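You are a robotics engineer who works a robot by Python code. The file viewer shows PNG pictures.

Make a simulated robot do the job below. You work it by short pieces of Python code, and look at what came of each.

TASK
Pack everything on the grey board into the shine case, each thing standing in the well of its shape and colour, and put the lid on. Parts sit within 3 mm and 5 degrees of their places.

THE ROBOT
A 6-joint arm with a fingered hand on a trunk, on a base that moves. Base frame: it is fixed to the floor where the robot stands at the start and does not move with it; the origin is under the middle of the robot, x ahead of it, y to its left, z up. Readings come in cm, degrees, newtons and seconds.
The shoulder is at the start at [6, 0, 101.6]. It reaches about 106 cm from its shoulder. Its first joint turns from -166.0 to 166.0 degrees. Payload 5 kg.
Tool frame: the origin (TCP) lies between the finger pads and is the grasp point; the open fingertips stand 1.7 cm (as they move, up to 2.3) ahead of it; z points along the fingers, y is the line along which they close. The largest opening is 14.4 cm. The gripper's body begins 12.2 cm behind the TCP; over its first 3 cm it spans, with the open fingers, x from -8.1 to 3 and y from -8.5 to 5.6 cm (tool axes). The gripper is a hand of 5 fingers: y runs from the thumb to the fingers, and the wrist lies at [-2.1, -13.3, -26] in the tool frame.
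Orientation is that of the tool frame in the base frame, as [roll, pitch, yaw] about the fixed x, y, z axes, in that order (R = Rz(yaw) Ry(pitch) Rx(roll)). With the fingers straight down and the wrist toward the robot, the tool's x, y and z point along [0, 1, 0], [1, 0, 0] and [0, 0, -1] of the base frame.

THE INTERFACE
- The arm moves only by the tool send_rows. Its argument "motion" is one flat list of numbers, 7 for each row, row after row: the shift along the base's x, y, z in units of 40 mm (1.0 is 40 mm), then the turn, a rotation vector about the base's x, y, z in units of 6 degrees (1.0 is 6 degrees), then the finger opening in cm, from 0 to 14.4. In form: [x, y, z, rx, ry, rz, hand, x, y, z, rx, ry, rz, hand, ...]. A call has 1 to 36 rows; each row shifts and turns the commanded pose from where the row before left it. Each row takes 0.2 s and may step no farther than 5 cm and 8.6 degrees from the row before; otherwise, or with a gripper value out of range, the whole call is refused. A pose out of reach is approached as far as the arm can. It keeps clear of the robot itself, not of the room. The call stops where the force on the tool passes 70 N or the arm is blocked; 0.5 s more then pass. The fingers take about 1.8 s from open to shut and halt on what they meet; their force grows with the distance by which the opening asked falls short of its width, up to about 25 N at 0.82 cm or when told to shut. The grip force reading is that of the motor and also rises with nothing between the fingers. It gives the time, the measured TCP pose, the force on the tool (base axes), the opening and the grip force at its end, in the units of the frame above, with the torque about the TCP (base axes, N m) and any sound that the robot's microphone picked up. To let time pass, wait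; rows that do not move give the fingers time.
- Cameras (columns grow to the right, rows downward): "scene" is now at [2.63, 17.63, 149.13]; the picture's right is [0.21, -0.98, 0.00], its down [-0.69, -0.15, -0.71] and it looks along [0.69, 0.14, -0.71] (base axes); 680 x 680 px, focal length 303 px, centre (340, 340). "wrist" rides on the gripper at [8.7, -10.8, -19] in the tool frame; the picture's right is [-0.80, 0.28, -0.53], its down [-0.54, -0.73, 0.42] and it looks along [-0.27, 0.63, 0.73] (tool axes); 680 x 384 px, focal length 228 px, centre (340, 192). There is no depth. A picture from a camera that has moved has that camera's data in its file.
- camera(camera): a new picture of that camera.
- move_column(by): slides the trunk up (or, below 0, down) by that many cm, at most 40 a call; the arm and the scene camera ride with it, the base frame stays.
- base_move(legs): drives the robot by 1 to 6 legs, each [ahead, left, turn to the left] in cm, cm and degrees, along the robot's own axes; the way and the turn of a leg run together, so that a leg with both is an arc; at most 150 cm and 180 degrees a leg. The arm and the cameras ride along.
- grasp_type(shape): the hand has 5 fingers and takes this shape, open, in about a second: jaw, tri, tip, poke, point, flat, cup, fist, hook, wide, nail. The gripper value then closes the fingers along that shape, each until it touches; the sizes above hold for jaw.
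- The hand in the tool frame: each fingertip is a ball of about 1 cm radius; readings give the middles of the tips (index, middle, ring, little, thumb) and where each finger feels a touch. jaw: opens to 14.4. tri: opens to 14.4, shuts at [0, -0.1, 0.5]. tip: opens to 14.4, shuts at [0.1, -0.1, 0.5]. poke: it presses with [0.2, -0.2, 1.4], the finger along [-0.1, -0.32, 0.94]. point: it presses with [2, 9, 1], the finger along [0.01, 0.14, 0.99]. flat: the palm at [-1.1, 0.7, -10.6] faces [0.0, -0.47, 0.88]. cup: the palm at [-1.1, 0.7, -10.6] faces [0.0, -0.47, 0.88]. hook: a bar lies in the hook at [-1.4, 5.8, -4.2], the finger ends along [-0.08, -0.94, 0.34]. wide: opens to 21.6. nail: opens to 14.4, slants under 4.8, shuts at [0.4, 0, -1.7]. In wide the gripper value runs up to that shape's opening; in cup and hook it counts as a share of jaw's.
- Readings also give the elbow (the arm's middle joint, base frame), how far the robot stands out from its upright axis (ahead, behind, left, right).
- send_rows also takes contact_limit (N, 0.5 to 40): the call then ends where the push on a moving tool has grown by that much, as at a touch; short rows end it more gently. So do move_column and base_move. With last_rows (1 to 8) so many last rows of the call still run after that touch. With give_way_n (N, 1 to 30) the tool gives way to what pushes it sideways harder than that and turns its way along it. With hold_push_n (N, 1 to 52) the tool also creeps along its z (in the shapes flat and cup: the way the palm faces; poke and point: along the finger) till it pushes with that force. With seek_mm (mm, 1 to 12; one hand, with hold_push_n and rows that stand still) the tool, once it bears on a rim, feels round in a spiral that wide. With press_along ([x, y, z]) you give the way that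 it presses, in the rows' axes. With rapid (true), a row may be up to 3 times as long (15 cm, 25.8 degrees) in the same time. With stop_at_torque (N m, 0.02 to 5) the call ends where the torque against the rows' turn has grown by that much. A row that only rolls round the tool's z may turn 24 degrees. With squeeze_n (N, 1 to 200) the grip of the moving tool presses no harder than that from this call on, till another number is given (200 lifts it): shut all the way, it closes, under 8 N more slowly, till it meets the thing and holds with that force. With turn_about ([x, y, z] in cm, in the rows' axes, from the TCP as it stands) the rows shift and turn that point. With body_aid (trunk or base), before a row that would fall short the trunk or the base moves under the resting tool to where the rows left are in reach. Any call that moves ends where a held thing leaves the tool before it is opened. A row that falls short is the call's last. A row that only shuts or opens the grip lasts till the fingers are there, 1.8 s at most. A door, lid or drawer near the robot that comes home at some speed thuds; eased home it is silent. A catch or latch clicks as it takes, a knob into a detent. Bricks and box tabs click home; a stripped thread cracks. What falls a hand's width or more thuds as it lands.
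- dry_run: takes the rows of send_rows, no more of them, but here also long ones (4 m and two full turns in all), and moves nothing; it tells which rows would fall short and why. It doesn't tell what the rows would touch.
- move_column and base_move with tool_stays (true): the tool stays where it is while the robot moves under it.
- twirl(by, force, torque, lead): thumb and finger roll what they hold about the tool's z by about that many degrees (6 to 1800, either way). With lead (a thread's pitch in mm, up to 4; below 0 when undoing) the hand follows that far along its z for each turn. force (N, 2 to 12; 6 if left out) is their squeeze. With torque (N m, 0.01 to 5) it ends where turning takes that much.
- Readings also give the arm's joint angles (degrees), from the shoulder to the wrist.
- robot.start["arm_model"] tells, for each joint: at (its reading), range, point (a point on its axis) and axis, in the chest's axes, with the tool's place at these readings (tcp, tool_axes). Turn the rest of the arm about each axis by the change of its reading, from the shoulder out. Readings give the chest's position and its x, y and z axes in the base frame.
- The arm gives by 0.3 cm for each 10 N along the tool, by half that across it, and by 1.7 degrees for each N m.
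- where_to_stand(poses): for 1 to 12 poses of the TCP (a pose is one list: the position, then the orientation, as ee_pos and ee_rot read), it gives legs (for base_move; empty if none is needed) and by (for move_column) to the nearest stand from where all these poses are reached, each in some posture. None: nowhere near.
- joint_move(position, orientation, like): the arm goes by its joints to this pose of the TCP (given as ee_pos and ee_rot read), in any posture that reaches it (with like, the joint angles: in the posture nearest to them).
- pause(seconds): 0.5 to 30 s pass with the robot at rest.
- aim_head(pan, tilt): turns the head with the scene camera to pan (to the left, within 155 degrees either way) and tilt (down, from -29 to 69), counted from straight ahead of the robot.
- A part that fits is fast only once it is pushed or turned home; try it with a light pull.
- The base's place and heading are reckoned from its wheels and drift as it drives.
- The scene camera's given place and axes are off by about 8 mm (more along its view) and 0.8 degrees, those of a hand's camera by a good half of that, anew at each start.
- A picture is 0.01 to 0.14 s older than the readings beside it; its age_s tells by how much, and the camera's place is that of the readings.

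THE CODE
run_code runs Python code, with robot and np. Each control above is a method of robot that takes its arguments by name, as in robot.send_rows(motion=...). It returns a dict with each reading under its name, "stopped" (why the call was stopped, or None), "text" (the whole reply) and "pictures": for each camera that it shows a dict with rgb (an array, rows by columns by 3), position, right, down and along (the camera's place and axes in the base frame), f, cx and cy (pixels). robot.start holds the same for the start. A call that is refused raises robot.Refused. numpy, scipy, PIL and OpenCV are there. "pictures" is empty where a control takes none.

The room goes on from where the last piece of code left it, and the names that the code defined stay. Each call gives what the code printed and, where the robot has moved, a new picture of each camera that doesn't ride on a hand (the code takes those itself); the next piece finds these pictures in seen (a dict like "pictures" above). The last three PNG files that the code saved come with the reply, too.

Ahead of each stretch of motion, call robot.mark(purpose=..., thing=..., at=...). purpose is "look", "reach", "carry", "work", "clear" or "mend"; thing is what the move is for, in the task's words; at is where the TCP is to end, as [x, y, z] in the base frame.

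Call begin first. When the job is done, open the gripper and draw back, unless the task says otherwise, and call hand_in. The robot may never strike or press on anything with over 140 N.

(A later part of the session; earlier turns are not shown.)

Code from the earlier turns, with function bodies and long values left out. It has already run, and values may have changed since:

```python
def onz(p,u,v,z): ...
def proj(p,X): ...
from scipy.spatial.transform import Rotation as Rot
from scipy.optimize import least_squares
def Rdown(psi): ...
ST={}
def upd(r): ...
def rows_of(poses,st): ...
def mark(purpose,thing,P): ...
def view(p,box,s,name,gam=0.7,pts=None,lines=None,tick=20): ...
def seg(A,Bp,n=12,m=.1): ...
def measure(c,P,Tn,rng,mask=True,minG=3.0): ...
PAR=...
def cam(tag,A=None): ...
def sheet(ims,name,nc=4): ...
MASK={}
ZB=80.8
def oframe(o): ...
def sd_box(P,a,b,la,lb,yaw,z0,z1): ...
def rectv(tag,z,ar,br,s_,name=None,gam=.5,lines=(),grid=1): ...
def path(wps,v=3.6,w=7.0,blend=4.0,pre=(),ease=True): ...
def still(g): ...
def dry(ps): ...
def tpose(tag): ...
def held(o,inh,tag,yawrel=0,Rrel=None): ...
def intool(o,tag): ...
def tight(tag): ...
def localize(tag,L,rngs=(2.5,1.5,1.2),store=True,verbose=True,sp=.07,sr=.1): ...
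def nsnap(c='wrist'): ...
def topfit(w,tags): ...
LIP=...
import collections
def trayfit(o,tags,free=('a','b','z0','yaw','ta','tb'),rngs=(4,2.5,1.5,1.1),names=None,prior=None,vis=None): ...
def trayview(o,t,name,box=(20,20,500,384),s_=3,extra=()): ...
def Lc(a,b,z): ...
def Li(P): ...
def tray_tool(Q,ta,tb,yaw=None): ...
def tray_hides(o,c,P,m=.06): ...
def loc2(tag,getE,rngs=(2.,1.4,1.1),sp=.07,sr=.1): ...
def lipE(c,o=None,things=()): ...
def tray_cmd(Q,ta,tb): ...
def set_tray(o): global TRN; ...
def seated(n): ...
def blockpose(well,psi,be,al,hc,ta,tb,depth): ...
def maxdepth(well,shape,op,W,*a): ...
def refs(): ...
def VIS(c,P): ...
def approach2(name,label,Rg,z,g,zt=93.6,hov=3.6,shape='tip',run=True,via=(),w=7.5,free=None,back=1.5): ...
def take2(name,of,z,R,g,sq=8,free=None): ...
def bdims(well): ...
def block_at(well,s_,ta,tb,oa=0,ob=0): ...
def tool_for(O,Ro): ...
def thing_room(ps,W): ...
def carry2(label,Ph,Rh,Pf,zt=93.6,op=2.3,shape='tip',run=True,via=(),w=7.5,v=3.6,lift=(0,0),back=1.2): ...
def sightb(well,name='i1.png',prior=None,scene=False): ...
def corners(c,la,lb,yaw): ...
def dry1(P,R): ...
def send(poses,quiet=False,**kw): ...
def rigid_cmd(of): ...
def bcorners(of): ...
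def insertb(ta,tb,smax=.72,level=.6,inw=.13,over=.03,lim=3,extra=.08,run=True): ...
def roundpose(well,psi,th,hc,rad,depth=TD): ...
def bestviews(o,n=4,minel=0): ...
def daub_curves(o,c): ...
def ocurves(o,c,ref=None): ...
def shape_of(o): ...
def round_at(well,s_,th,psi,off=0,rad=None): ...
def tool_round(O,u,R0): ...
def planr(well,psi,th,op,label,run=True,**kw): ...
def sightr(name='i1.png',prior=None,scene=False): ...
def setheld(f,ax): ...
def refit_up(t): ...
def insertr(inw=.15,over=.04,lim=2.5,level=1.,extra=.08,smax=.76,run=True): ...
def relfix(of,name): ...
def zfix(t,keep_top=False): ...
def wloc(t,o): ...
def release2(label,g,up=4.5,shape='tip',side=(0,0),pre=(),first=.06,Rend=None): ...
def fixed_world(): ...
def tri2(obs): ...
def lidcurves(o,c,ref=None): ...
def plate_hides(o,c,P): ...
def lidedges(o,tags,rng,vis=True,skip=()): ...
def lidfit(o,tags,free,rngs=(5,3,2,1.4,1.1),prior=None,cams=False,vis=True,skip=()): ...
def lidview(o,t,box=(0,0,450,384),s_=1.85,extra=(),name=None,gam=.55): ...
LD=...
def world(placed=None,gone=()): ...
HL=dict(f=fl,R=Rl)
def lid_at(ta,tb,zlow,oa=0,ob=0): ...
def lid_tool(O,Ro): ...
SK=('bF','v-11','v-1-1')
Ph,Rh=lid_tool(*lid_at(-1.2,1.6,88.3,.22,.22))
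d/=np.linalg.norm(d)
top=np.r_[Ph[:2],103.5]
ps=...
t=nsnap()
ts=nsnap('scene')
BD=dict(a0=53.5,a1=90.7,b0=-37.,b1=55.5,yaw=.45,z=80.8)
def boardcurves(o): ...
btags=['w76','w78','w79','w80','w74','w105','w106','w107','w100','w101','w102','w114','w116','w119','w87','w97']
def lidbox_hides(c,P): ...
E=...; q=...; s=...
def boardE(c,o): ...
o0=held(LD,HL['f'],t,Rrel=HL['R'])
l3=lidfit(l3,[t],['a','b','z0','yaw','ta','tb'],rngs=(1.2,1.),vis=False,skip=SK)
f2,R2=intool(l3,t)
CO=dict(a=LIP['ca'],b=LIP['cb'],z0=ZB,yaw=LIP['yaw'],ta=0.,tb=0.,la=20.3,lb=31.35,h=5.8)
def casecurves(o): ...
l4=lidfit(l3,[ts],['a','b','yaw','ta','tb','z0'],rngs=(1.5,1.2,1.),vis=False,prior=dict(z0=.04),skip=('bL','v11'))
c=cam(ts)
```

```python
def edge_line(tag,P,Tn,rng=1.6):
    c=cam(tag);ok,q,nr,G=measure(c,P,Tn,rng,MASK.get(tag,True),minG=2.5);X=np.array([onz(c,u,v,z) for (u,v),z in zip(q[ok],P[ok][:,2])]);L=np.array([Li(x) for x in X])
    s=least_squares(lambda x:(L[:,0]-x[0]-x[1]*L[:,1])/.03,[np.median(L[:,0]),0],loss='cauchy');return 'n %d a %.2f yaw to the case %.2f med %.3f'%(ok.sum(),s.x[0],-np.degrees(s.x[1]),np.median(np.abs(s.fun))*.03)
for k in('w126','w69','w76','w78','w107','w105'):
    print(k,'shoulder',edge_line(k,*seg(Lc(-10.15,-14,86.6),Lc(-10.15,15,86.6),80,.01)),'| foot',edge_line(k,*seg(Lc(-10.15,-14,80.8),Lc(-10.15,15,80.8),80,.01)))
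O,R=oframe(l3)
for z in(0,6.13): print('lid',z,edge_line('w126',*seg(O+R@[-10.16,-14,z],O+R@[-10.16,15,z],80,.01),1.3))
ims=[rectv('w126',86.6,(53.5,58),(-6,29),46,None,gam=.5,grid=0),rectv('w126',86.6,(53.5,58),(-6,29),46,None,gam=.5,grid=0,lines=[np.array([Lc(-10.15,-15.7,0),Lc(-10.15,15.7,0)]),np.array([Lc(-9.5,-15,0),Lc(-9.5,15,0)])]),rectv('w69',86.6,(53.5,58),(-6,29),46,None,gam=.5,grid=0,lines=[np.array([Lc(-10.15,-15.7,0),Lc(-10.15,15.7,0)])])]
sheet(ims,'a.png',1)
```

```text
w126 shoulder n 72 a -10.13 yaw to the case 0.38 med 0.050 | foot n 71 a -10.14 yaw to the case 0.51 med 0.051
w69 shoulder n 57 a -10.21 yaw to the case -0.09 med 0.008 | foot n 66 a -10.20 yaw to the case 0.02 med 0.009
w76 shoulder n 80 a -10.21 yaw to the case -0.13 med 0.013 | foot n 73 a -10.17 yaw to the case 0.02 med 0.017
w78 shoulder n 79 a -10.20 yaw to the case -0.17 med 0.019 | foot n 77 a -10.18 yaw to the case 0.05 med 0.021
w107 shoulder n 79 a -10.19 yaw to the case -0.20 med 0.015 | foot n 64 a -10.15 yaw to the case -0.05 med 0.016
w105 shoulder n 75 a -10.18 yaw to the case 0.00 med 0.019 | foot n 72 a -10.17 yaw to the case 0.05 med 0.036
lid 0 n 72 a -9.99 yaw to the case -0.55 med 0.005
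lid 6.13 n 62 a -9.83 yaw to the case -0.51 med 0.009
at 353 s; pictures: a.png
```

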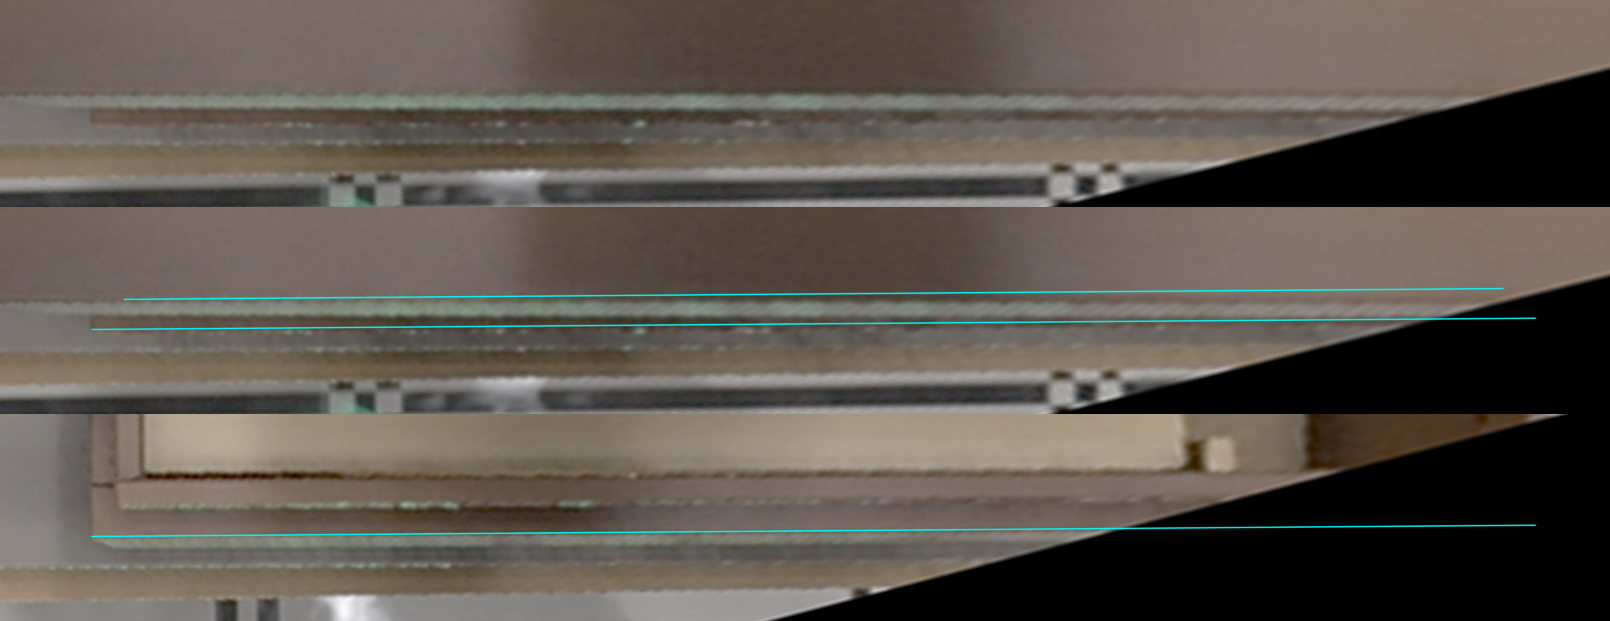

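```python
HL.update(f=f2,R=R2);lnow=dict(l3,a=65.78,b=11.64,z0=88.89,yaw=.0,ta=-1.03,tb=1.53);cmd=rigid_cmd(lnow)
seq=[(88.0,.2,.22,1),(87.72,.2,.22,1),(87.52,.2,.22,1),(87.36,.17,.19,1),(87.23,.07,.09,1),(87.11,-.03,-.02,1),(86.99,-.06,-.06,1),(86.87,-.05,-.06,1),(86.76,-.03,-.03,1),(86.71,-.01,-.02,.8),(86.68,0,0,.6),(86.65,0,0,.4),(86.62,0,0,.2),(86.6,0,0,0),(86.45,0,0,0),(86.32,0,0,0)]
ps=[cmd(*lid_at(-1.1*k,1.5*k,z,oa,ob)) for z,oa,ob,k in seq];print(np.array([p for p,R,g in ps]).round(2)[[0,5,8,13]])
mark('carry','lid',ps[13][0]);r=send(ps,contact_limit=5);print(r['text'])
def lidlook():
    t=nsnap();ts=nsnap('scene');MASK[t]=tight(t);PAR['d_'+t]=np.zeros(6);PAR['d_'+ts]=np.array([.04,-.03,.04,0,0,-.01])
    o=held(LD,HL['f'],t,Rrel=HL['R']) if ST['r'].get('touch') else dict(LD,a=LIP['ca'],b=LIP['cb'],z0=86.6,yaw=LIP['yaw'])
    loc2(t,lambda c:boardE(c,o),rngs=(3,2,1.3,1.1),sp=.1,sr=.1)
    if ST['r'].get('touch'): o=held(LD,HL['f'],t,Rrel=HL['R'])
    o=lidfit(o,[t],['a','b','z0','yaw','ta','tb'],rngs=(2.5,1.5),vis=False,skip=SK+('tF',));o=lidfit(o,[t],['a','b','z0','yaw','ta','tb'],rngs=(1.2,1.),vis=False,skip=SK)
    O,R=oframe(o);print(t,'rim from the case',Li(O).round(2),'corners',[round(float((O+R@[sa*10.15,sb*15.65,0])[2]),2) for sa,sb in((1,1),(-1,1),(1,-1),(-1,-1))])
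    view(cam(ts),(280,255,450,385),9,'b.png',gam=.55,tick=0);view(cam(t),(30,80,450,384),3.8,'a.png',gam=.55,tick=0);return o,t,ts
l5,t,ts=lidlook()
```

```text
[[66.23 11.9  98.04]
 [66.01 11.66 97.15]
 [66.01 11.65 96.8 ]
 [65.79 11.49 96.09]]
t 357.3 P [65.75 11.42 96.23] psi 0.3 z [ 0.007 -0.019 -1.   ] F [-0.7 -0.4 -2.8] Tq [ 0.    0.07 -0.01] open 3.74 gf 22.3 stop stopped in row 16: the force on the tool changed by as much as was asked; the commanded pose now lies on the row's line, as far along as the tool got
   q [-2.5, -9.7, 0.0, 116.3, -14.5, 41.9, -6.8] tips [[1.24, 2.81, 0.54], [-1.2, 2.81, 0.53], [-3.49, -0.65, -9.25], [-5.17, -0.85, -9.99], [0.1, -3.14, 0.33]] {'touch': [[1.31, 2.11, 0.51], [-1.12, 2.13, 0.48], None, None, [0.13, -2.28, 0.39]]}
   cmd [65.82 11.52 96.18] 0.7
clock: 357.3
ee_pos: [59.54, 30.15, 96.23]
ee_rot: [179.6, 1.1, 107.3]
wrist_force: [-0.6, -0.6, -2.8]
ft_torque: [-0.02, 0.07, -0.01]
opening: 3.74
gripper_force: 22.3
shape: tri
fingertips: [[1.24, 2.81, 0.54], [-1.2, 2.81, 0.53], [-3.49, -0.65, -9.25], [-5.17, -0.85, -9.99], [0.1, -3.14, 0.33]]
touch: [[1.31, 2.11, 0.51], [-1.12, 2.13, 0.48], -, -, [0.13, -2.28, 0.39]]
joint angles: [-2.5, -9.7, 0.0, 116.3, -14.5, 41.9, -6.8]
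elbow: [9.04, 11.18, 130.3]
joints allow a turn about the tool's z of: [150.0, -120.0]
trunk travel left (down, up): [-35.5, 23.5]
robot x, y, heading: [5.17, 10.48, 17.2]
stands out: [66.1, 31.9, 31.9, 31.9]
chest position: [5.4, 9.91, 94.53]
chest axes: [[0.9558, 0.294, -0.0006], [-0.294, 0.9558, -0.0004], [0.0005, 0.0006, 1.0]]
head pan, tilt: [-7.1, 48.0]
stopped in row 16: the force on the tool changed by as much as was asked; the commanded pose now lies on the row's line, as far along as the tool got
w128 d [-0.    0.05  0.02  0.08  0.01 -0.02] n 119 med 0.15 [(33, 0.03), (46, 0.01), (19, 0.01), (21, -0.02)]
{'a': 65.66, 'b': 11.39, 'z0': 86.68, 'yaw': 0.48, 'ta': -0.01, 'tb': 0.06, 'la': 20.33, 'lb': 31.24, 'h': 6.13, 'pa': 4.32, 'pb': 14.81, 'pz': 9.54, 'pt': 0.85, 'pr': 0.25, 'ha': -0.07, 'hb': 0.04} n 99 med 0.10 sd [0.02 0.01 0.02 0.06 0.12 0.1 ]
{'a': 65.63, 'b': 11.38, 'z0': 86.7, 'yaw': 0.5, 'ta': 0.1, 'tb': 0.11, 'la': 20.33, 'lb': 31.24, 'h': 6.13, 'pa': 4.32, 'pb': 14.81, 'pz': 9.54, 'pt': 0.85, 'pr': 0.25, 'ha': -0.07, 'hb': 0.04} n 129 med 0.10 sd [0.01 0.01 0.01 0.03 0.07 0.09]
w128 rim from the case [ 0.02 -0.01 86.7 ] corners [86.71, 86.75, 86.65, 86.69]
at 357 s; pictures: scene, b.png, a.png
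```

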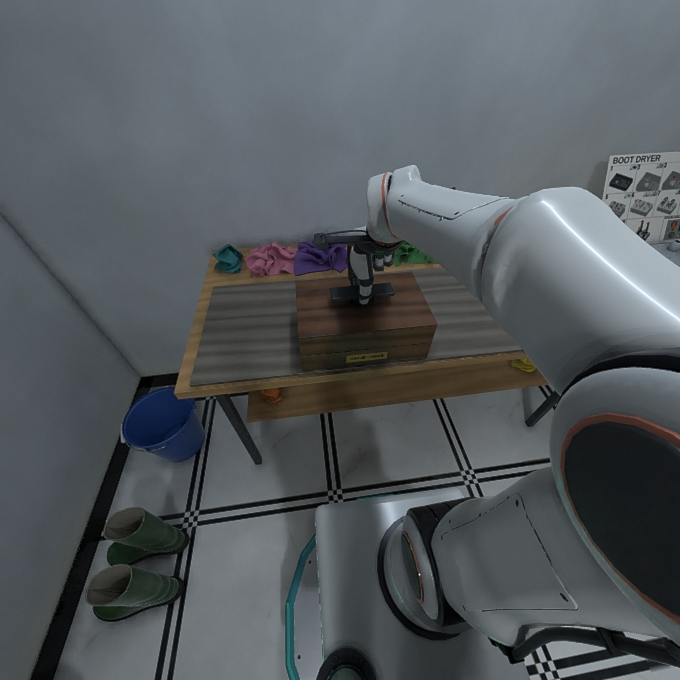

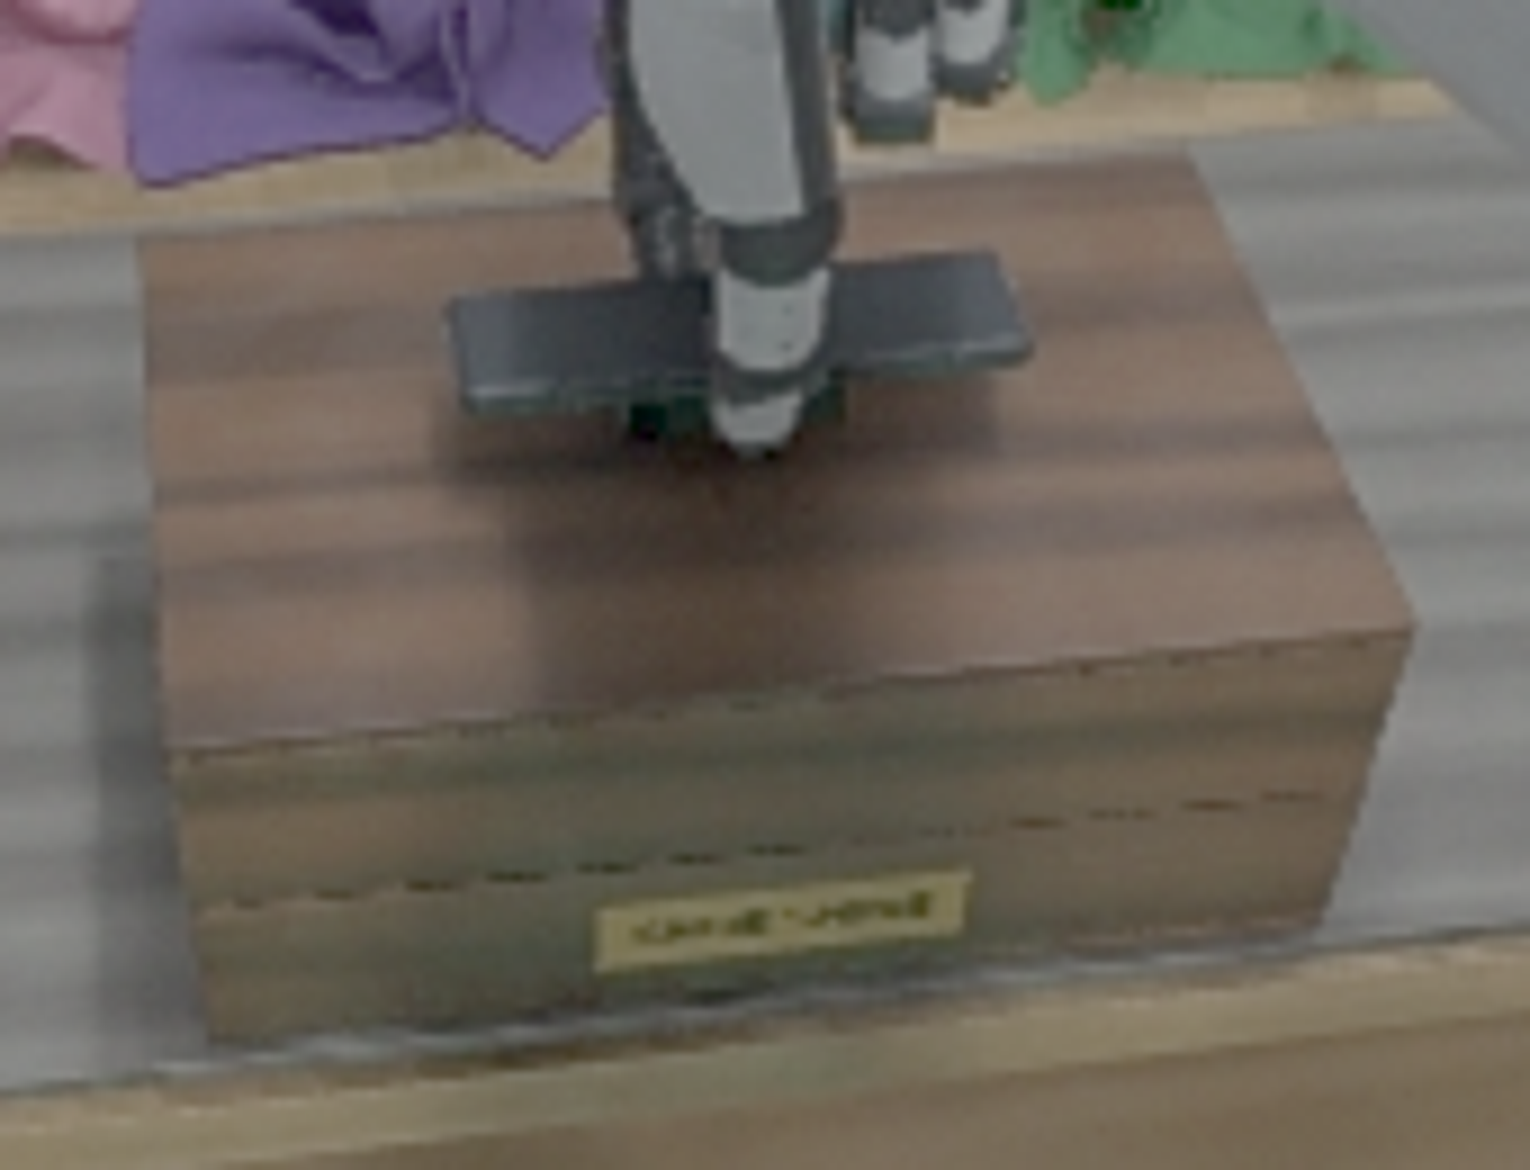

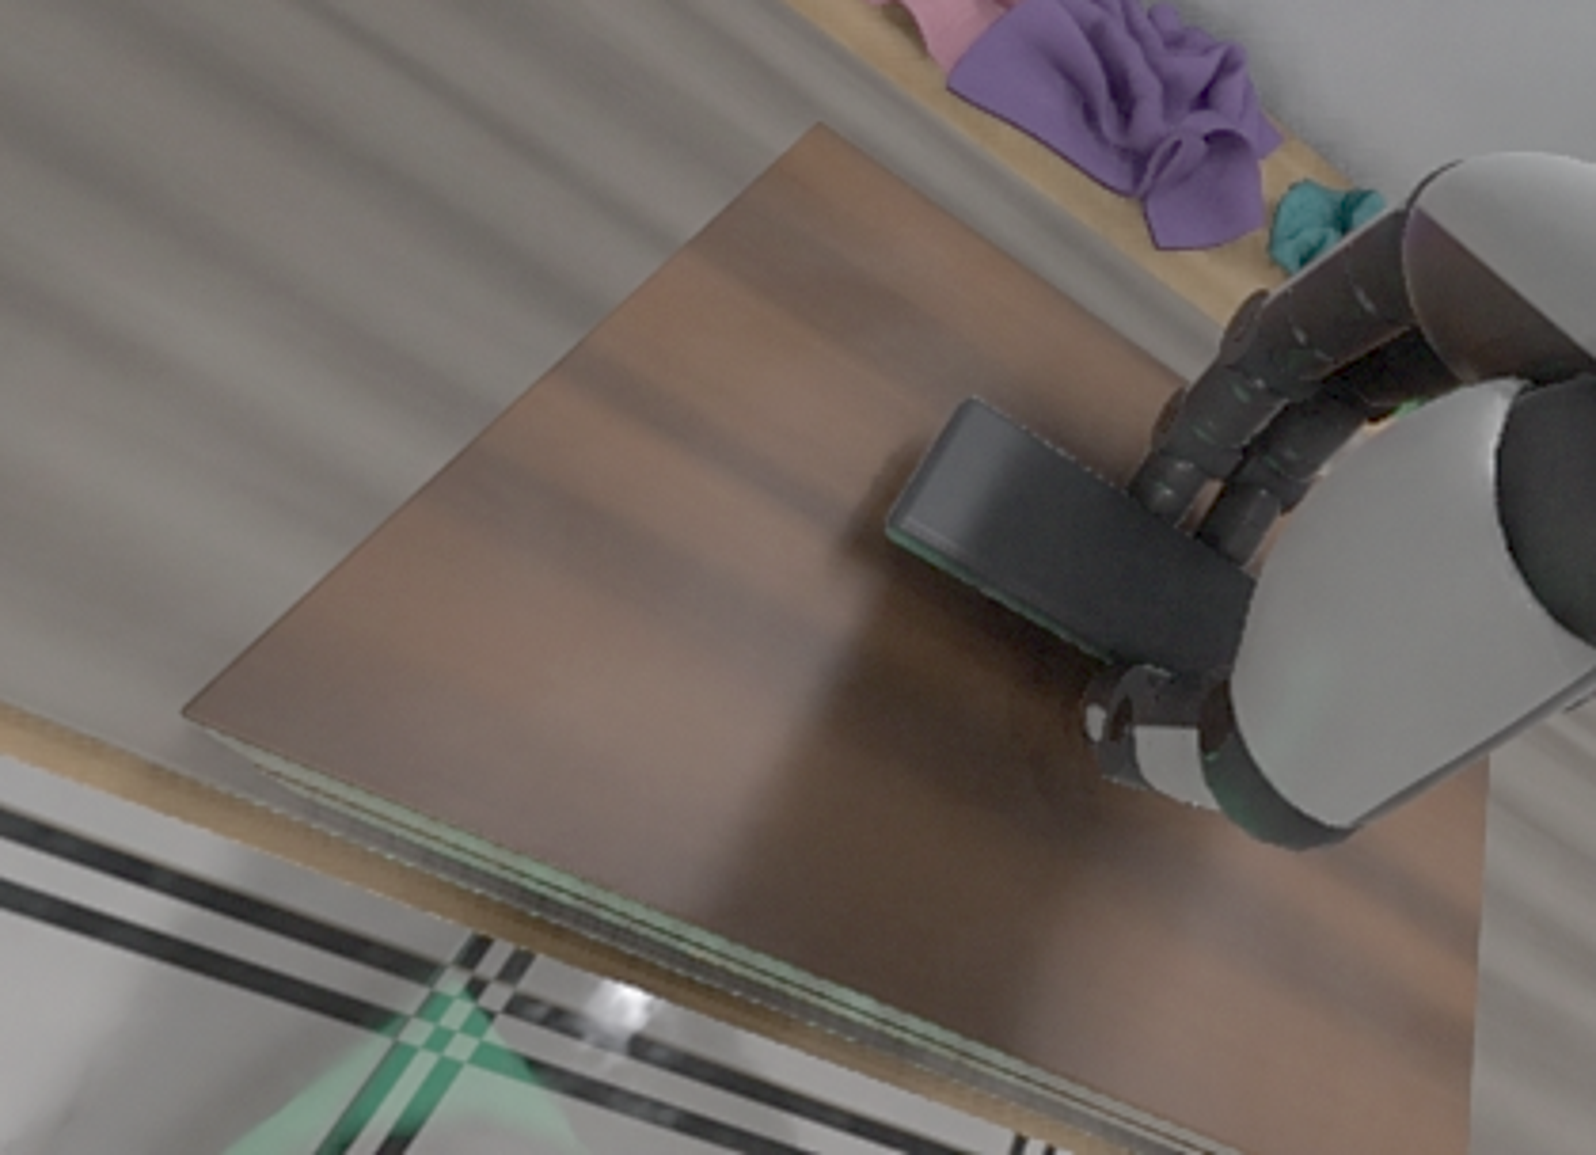

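```python
mark('work','lid',ST['C']-[0,0,.2]);z_before=ST['P'][2]
r=upd(robot.send_rows(motion=rows_of(still(0)*6,(ST['C'],ST['CR'])),hold_push_n=18));print(r['text'])
ST['C']=ST['P'].copy()
l6,t,ts=lidlook()
```

```text
clock: 358.7
ee_pos: [59.54, 30.17, 96.03]
ee_rot: [179.1, 1.1, 107.5]
wrist_force: [-1.8, -0.5, 11.9]
mean force: [-1.66, -0.59, 8.31]
ft_torque: [-0.02, 0.13, 0.0]
opening: 3.78
gripper_force: 22.2
shape: tri
fingertips: [[1.24, 2.81, 0.54], [-1.2, 2.81, 0.53], [-3.66, -0.58, -9.32], [-5.17, -0.85, -9.99], [0.01, -3.05, 0.34]]
touch: [[1.31, 2.09, 0.44], [-1.25, 2.11, 0.51], -, -, [-0.02, -2.3, 0.42]]
joint angles: [-2.5, -9.7, 0.0, 116.7, -14.4, 41.1, -6.5]
elbow: [9.04, 11.18, 130.3]
joints allow a turn about the tool's z of: [150.0, -120.0]
trunk travel left (down, up): [-35.5, 23.5]
robot x, y, heading: [5.17, 10.49, 17.2]
stands out: [66.1, 31.9, 31.9, 31.9]
chest position: [5.24, 9.98, 94.56]
chest axes: [[0.9558, 0.294, 0.0002], [-0.294, 0.9558, -0.0004], [-0.0003, 0.0003, 1.0]]
head pan, tilt: [-7.1, 48.0]
w130 d [-0.    0.03  0.1   0.05 -0.01 -0.03] n 118 med 0.16 [(33, -0.0), (45, -0.02), (19, -0.01), (21, -0.05)]
{'a': 65.65, 'b': 11.39, 'z0': 86.66, 'yaw': 0.47, 'ta': -0.0, 'tb': 0.0, 'la': 20.33, 'lb': 31.24, 'h': 6.13, 'pa': 4.32, 'pb': 14.81, 'pz': 9.54, 'pt': 0.85, 'pr': 0.25, 'ha': -0.07, 'hb': 0.04} n 96 med 0.09 sd [0.02 0.01 0.02 0.06 0.11 0.1 ]
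{'a': 65.62, 'b': 11.39, 'z0': 86.68, 'yaw': 0.5, 'ta': 0.16, 'tb': 0.1, 'la': 20.33, 'lb': 31.24, 'h': 6.13, 'pa': 4.32, 'pb': 14.81, 'pz': 9.54, 'pt': 0.85, 'pr': 0.25, 'ha': -0.07, 'hb': 0.04} n 126 med 0.09 sd [0.01 0.01 0.01 0.03 0.07 0.08]
w130 rim from the case [ 0.01 -0.01 86.68] corners [86.71, 86.74, 86.62, 86.65]
at 359 s; pictures: scene, b.png, a.png
```

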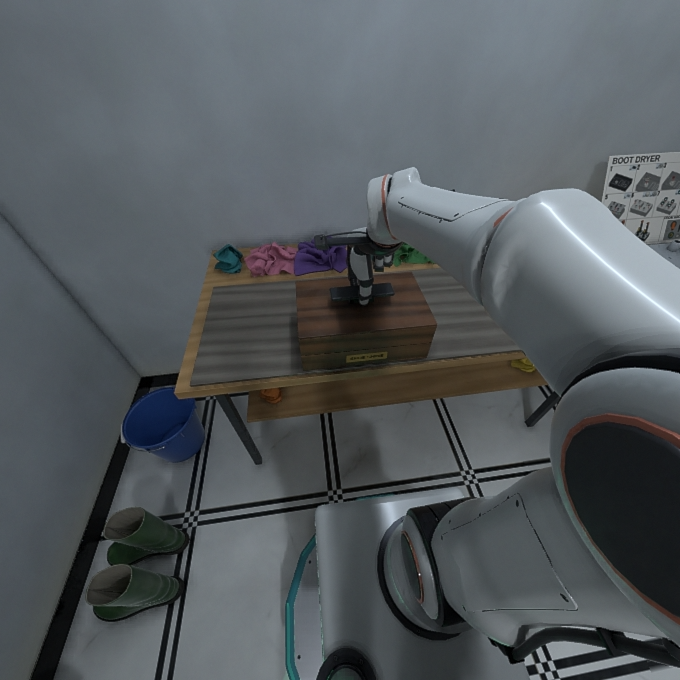

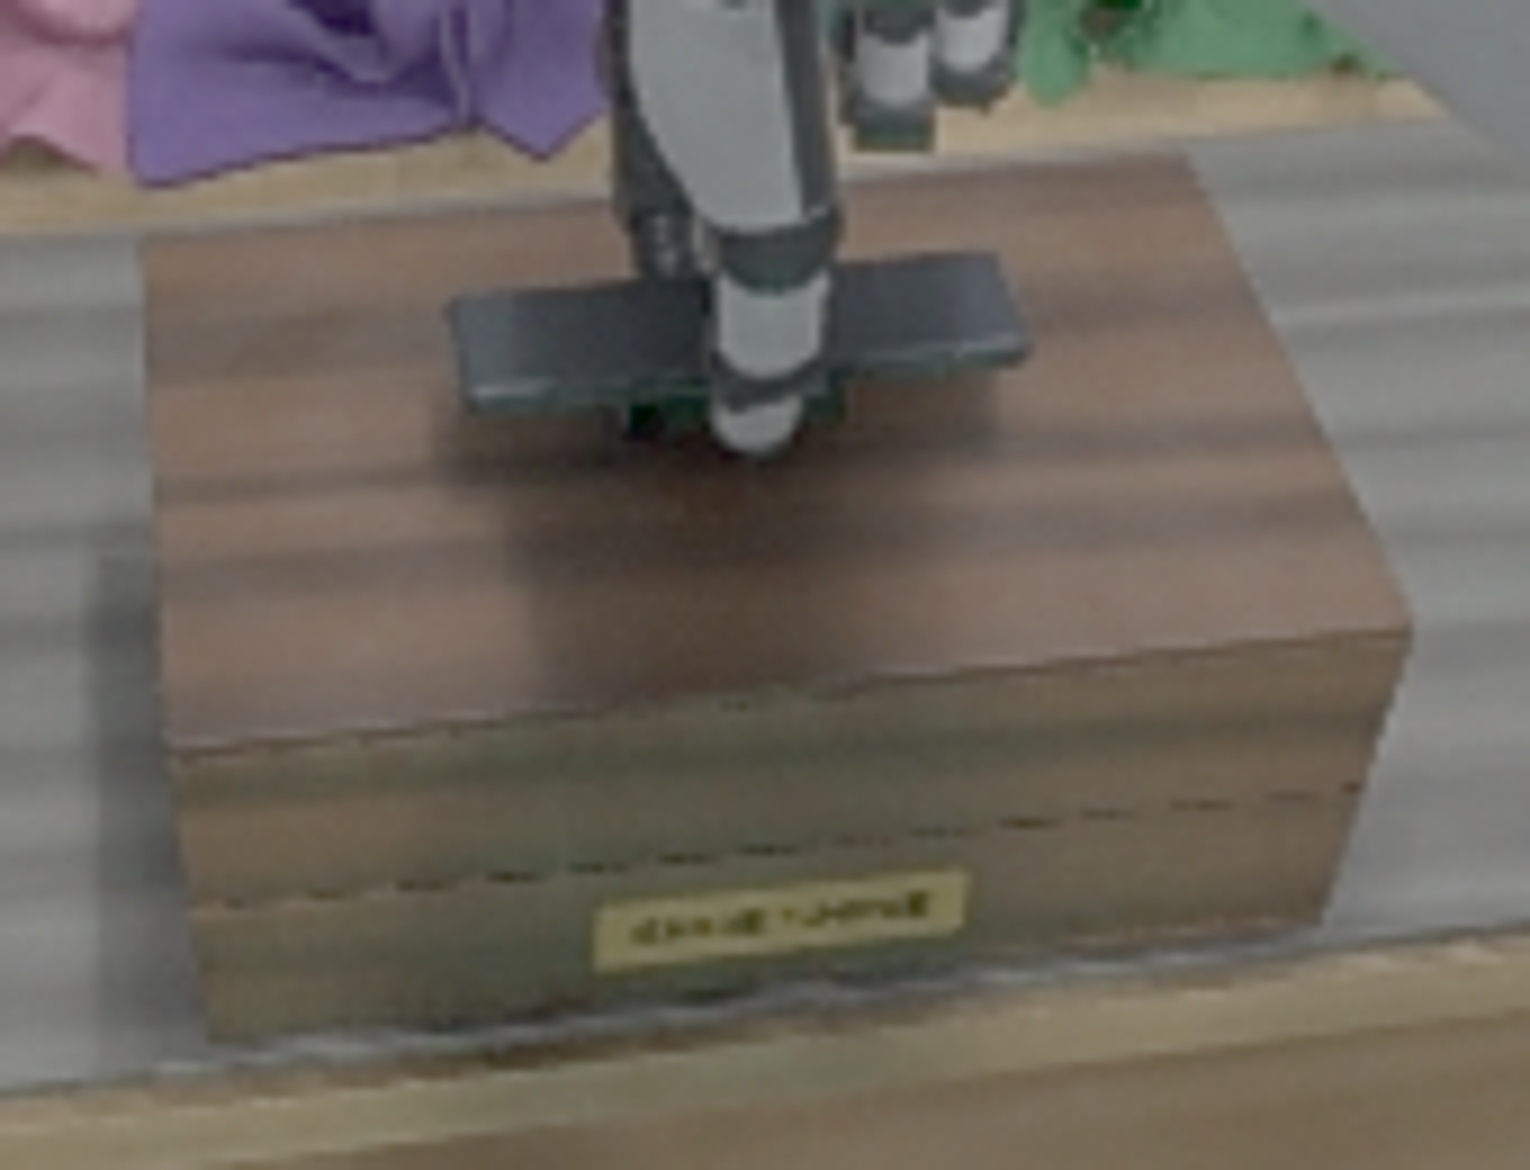

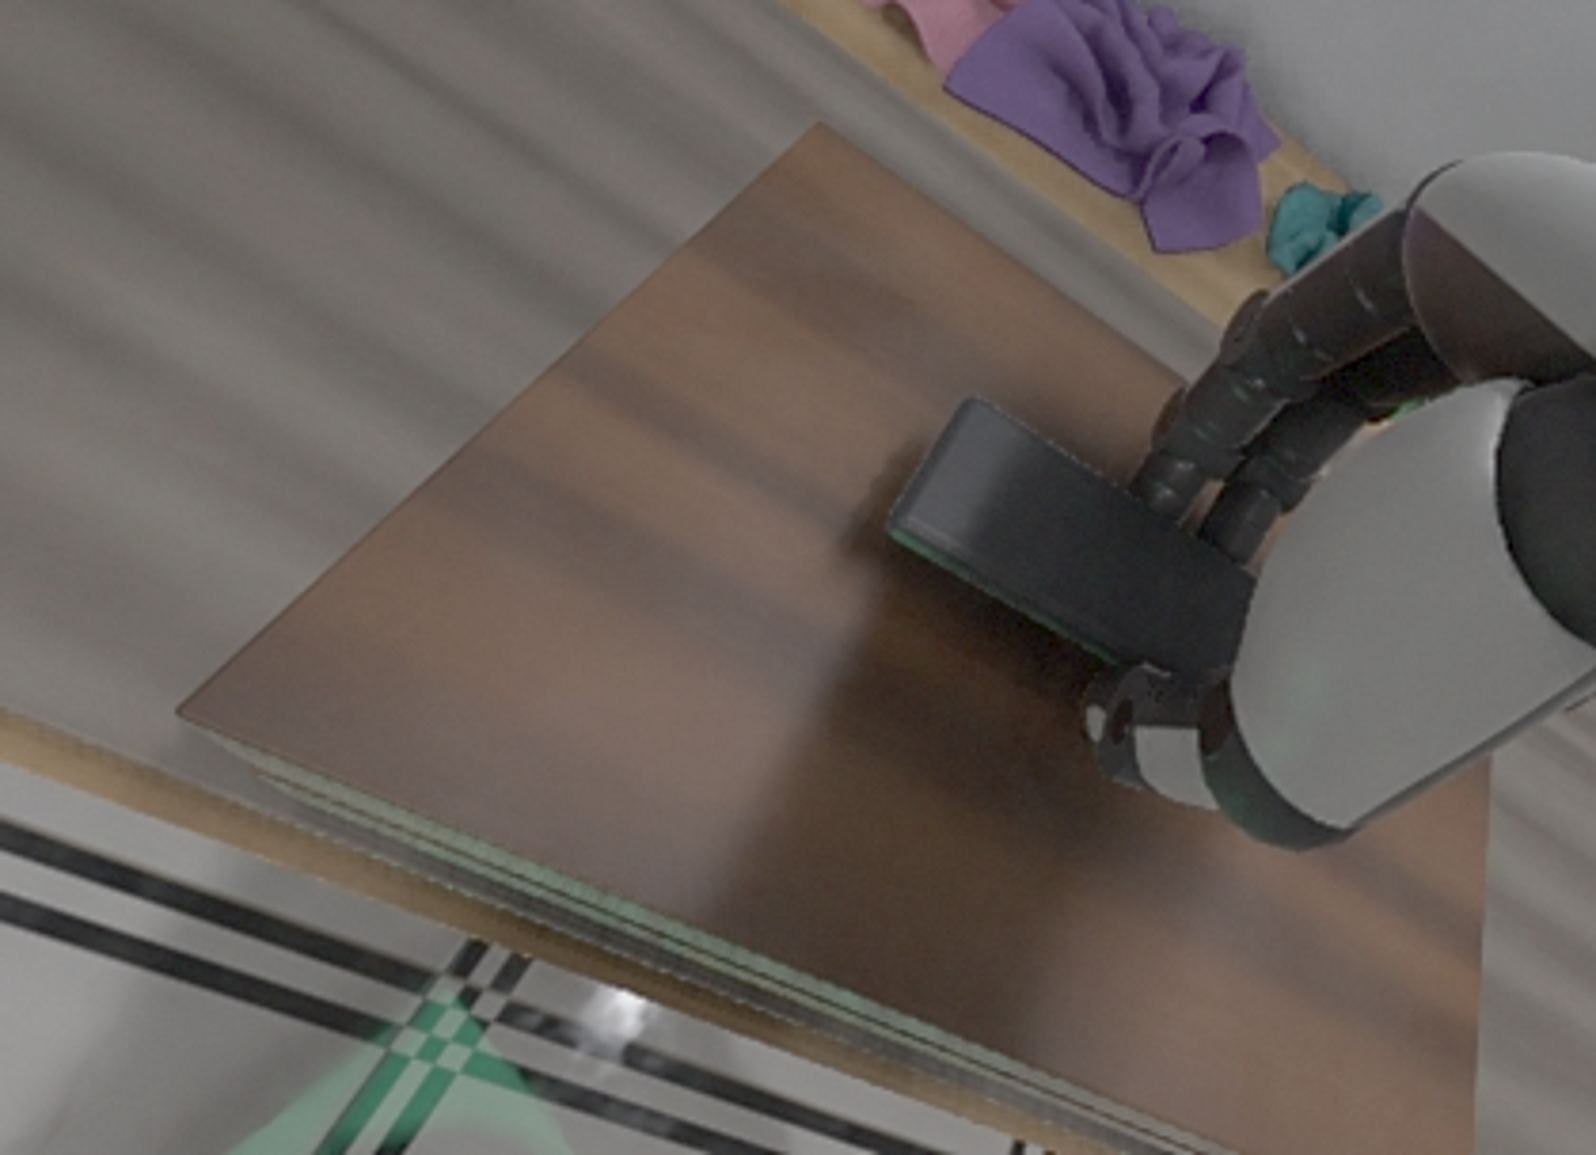

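```python
P0=ST['P'].copy();R=ST['CR'].copy();ST['C']=P0-[0,0,.36];Pe=np.array([61.,3.,110.]);mark('clear','lid',Pe)
pre=[(P0+[0,0,.02],R,0),(P0+[0,0,.04],R,7.),(P0+[0,0,.5],R,7.),(P0+[0,0,1.8],R,7.5)]
ps=path([(P0+[0,0,6.5],R,10),(Pe,Rdown(-8),12)],v=3.2,blend=3,pre=pre);print(np.array([np.r_[p,g] for p,R_,g in ps]).round(1),dry(ps))
r=send(ps);print(r['text'])
t=nsnap();ts=nsnap('scene');MASK[t]=tight(t);PAR['d_'+t]=np.zeros(6);PAR['d_'+ts]=np.array([.04,-.03,.04,0,0,-.01])
o=dict(l6);loc2(t,lambda c:boardE(c,o),rngs=(3,2,1.3,1.1),sp=.1,sr=.1)
o=lidfit(o,[t],['a','b','z0','yaw','ta','tb'],rngs=(2,1.3,1.),vis=False);print('wrist',Li(oframe(o)[0]).round(2))
o2=lidfit(l6,[ts],['a','b','yaw','ta','tb','z0'],rngs=(1.5,1.2,1.),vis=False,prior=dict(z0=.05),skip=('bL','v11','bF'));print('scene',Li(oframe(o2)[0]).round(2))
view(cam(ts),(170,225,580,400),4,'b.png',gam=.65,tick=0);view(cam(t),(0,0,680,384),2.4,'a.png',gam=.6,tick=0);
```

```text
[[ 65.8  11.4  96.    0. ]
 [ 65.8  11.4  96.1   7. ]
 [ 65.8  11.4  96.5   7. ]
 [ 65.8  11.4  97.8   7.5]
 [ 65.8  11.4  99.4   8.3]
 [ 65.6  11.1 102.    9.8]
 [ 64.8   9.7 104.1  10.4]
 [ 63.7   7.8 105.8  10.9]
 [ 62.6   5.8 107.5  11.3]
 [ 61.5   3.9 109.2  11.8]
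 [ 61.    3.  110.   12. ]] ['every row is in reach']
t 363.0 P [ 61.11   2.91 109.25] psi -8.0 z [ 0.008  0.008 -1.   ] F [ 0.2 -1.1  0.5] Tq [0.02 0.03 0.01] open 12.01 gf 0.2 stop None
   q [9.3, -17.7, 0.0, 105.0, -16.4, 64.7, -19.0] tips [[1.31, 6.9, 0.57], [-1.22, 6.83, 0.57], [-3.53, -1.02, -7.93], [-5.16, -1.21, -8.79], [0.03, -7.04, 0.39]] {}
   cmd [ 61.03   2.98 109.81] -8.0
clock: 363.0
ee_pos: [57.59, 20.65, 109.25]
ee_rot: [179.6, -0.5, 99.0]
wrist_force: [0.5, -1.0, 0.5]
ft_torque: [0.01, 0.03, 0.01]
opening: 12.01
gripper_force: 0.2
shape: tri
fingertips: [[1.31, 6.9, 0.57], [-1.22, 6.83, 0.57], [-3.53, -1.02, -7.93], [-5.16, -1.21, -8.79], [0.03, -7.04, 0.39]]
joint angles: [9.3, -17.7, 0.0, 105.0, -16.4, 64.7, -19.0]
elbow: [4.16, 10.78, 129.37]
joints allow a turn about the tool's z of: [110.0, -110.0]
trunk travel left (down, up): [-35.5, 23.5]
robot x, y, heading: [5.17, 10.49, 17.2]
stands out: [63.4, 31.9, 31.9, 31.9]
chest position: [5.29, 9.99, 94.55]
chest axes: [[0.9558, 0.294, -0.0004], [-0.294, 0.9558, -0.0003], [0.0003, 0.0004, 1.0]]
head pan, tilt: [-7.1, 48.0]
w132 d [-0.14 -0.04  0.    0.1   0.01 -0.22] n 153 med 0.18 [(66, 0.12), (62, -0.08), (13, -0.05), (12, 0.14)]
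{'a': 65.49, 'b': 11.32, 'z0': 86.72, 'yaw': 0.35, 'ta': 0.26, 'tb': -0.02, 'la': 20.33, 'lb': 31.24, 'h': 6.13, 'pa': 4.32, 'pb': 14.81, 'pz': 9.54, 'pt': 0.85, 'pr': 0.25, 'ha': -0.07, 'hb': 0.04} n 241 med 0.16 sd [0.01 0.01 0.02 0.03 0.09 0.07]
wrist [-0.12 -0.07 86.72]
{'a': 65.62, 'b': 11.36, 'z0': 86.75, 'yaw': 0.79, 'ta': 0.36, 'tb': -0.11, 'la': 20.33, 'lb': 31.24, 'h': 6.13, 'pa': 4.32, 'pb': 14.81, 'pz': 9.54, 'pt': 0.85, 'pr': 0.25, 'ha': -0.07, 'hb': 0.04} n 207 med 0.16 sd [0.05 0.02 0.13 0.14 0.1  0.04]
scene [ 0.01 -0.04 86.75]
at 363 s; pictures: scene, b.png, a.png
```

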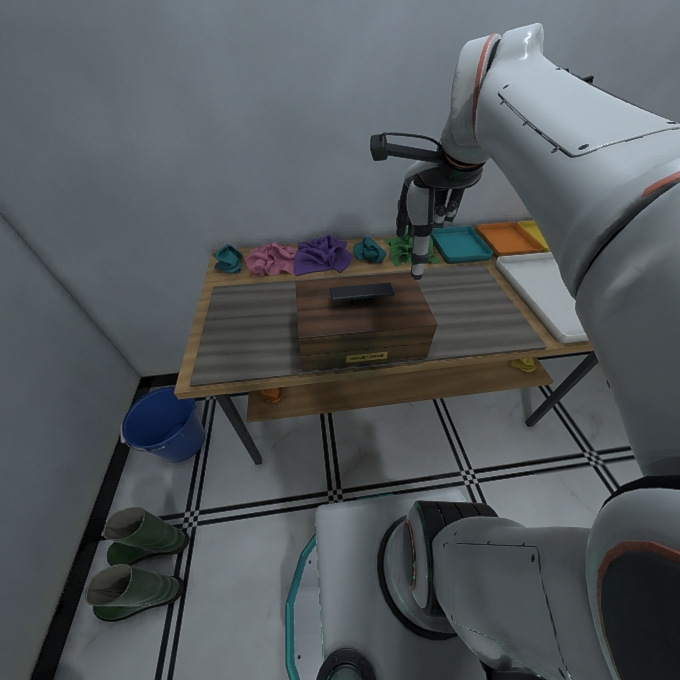

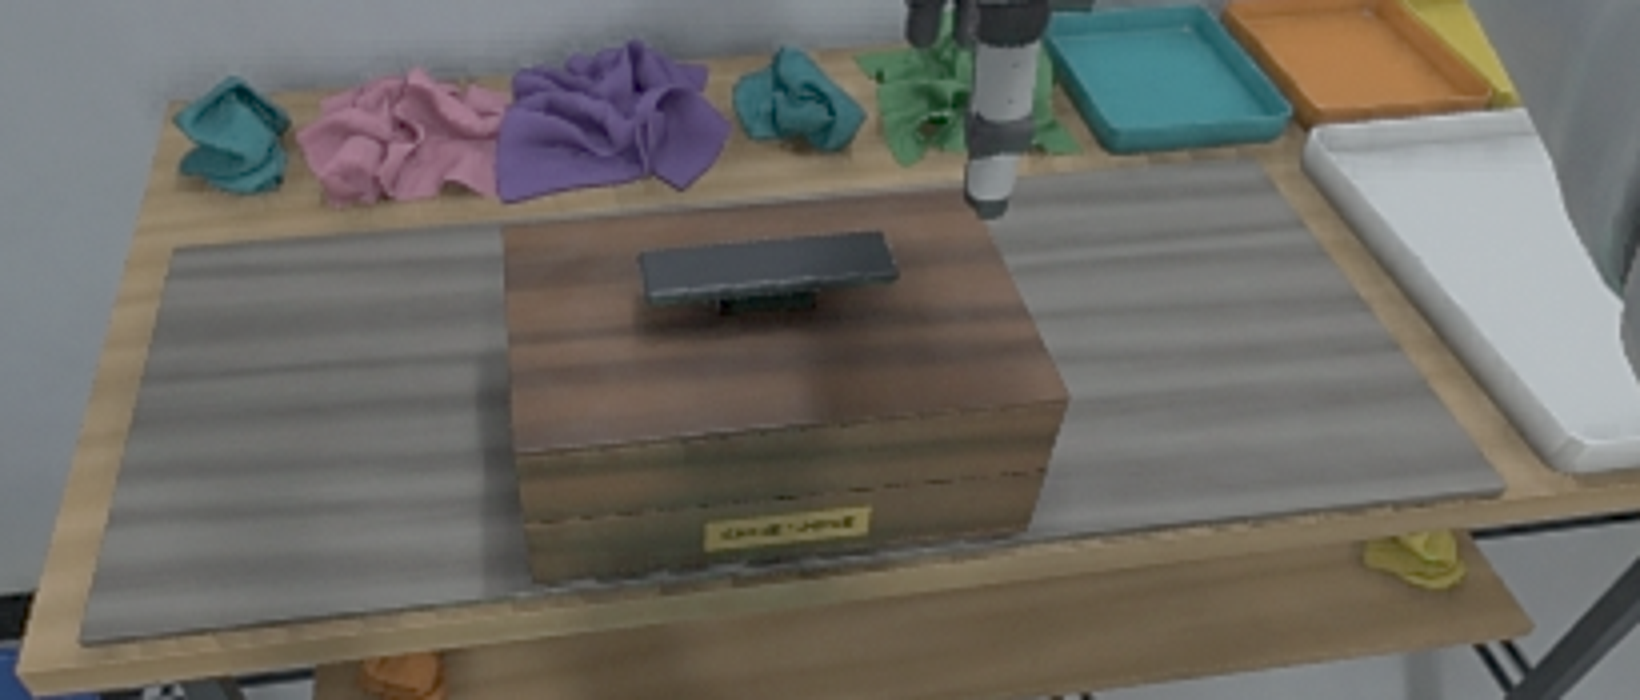

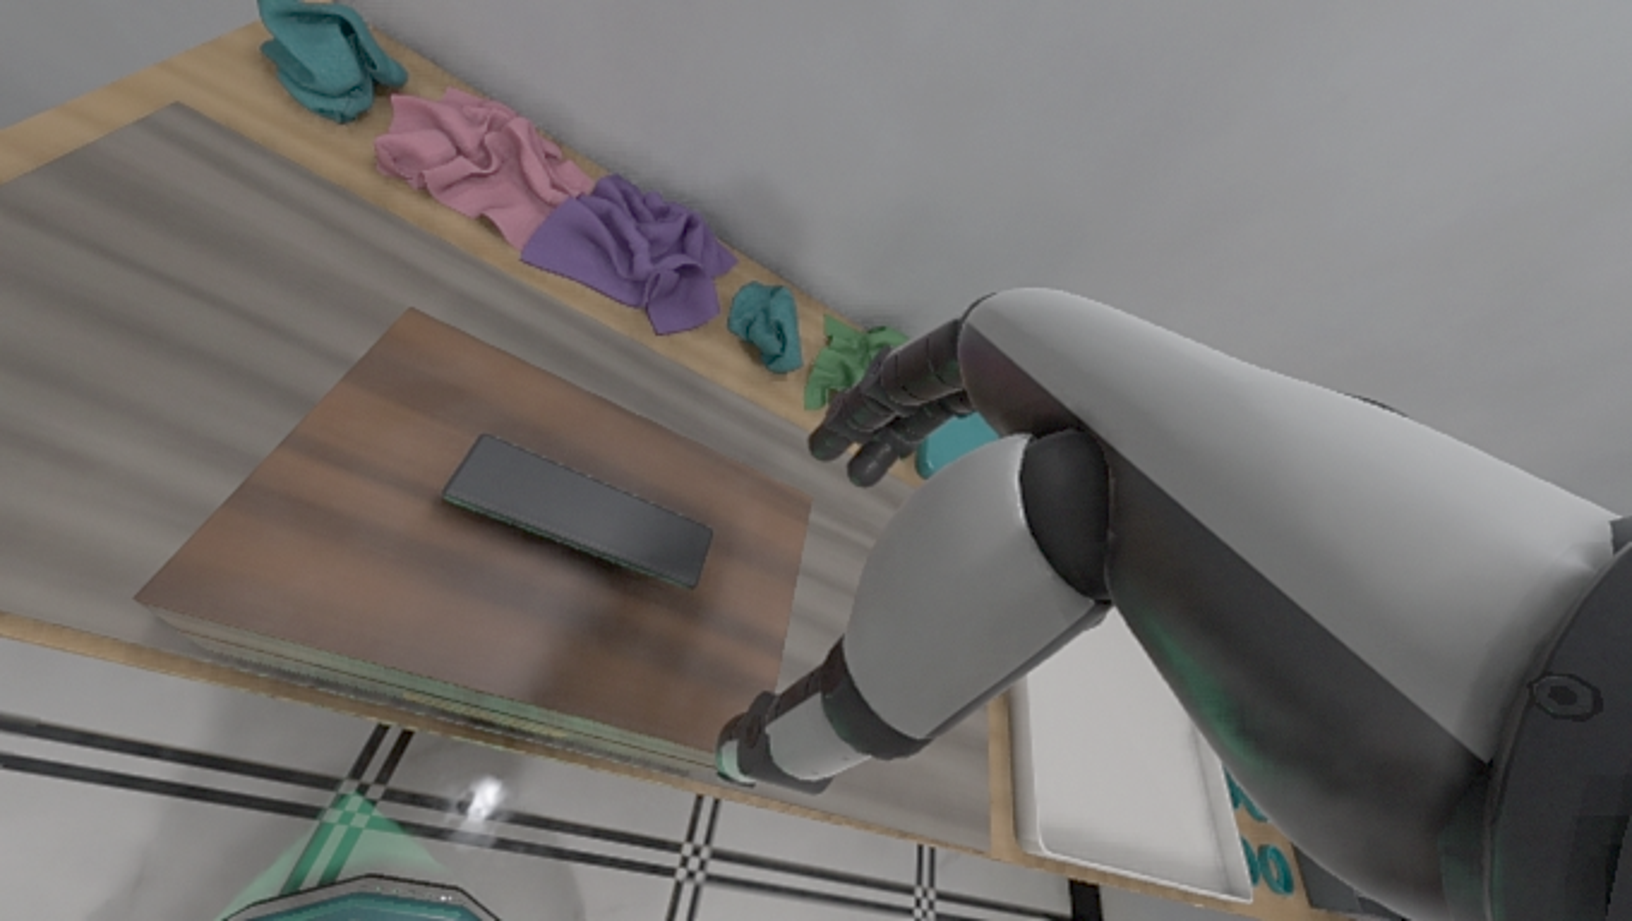

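Request:
hand_in()

```text
Handed in.
```

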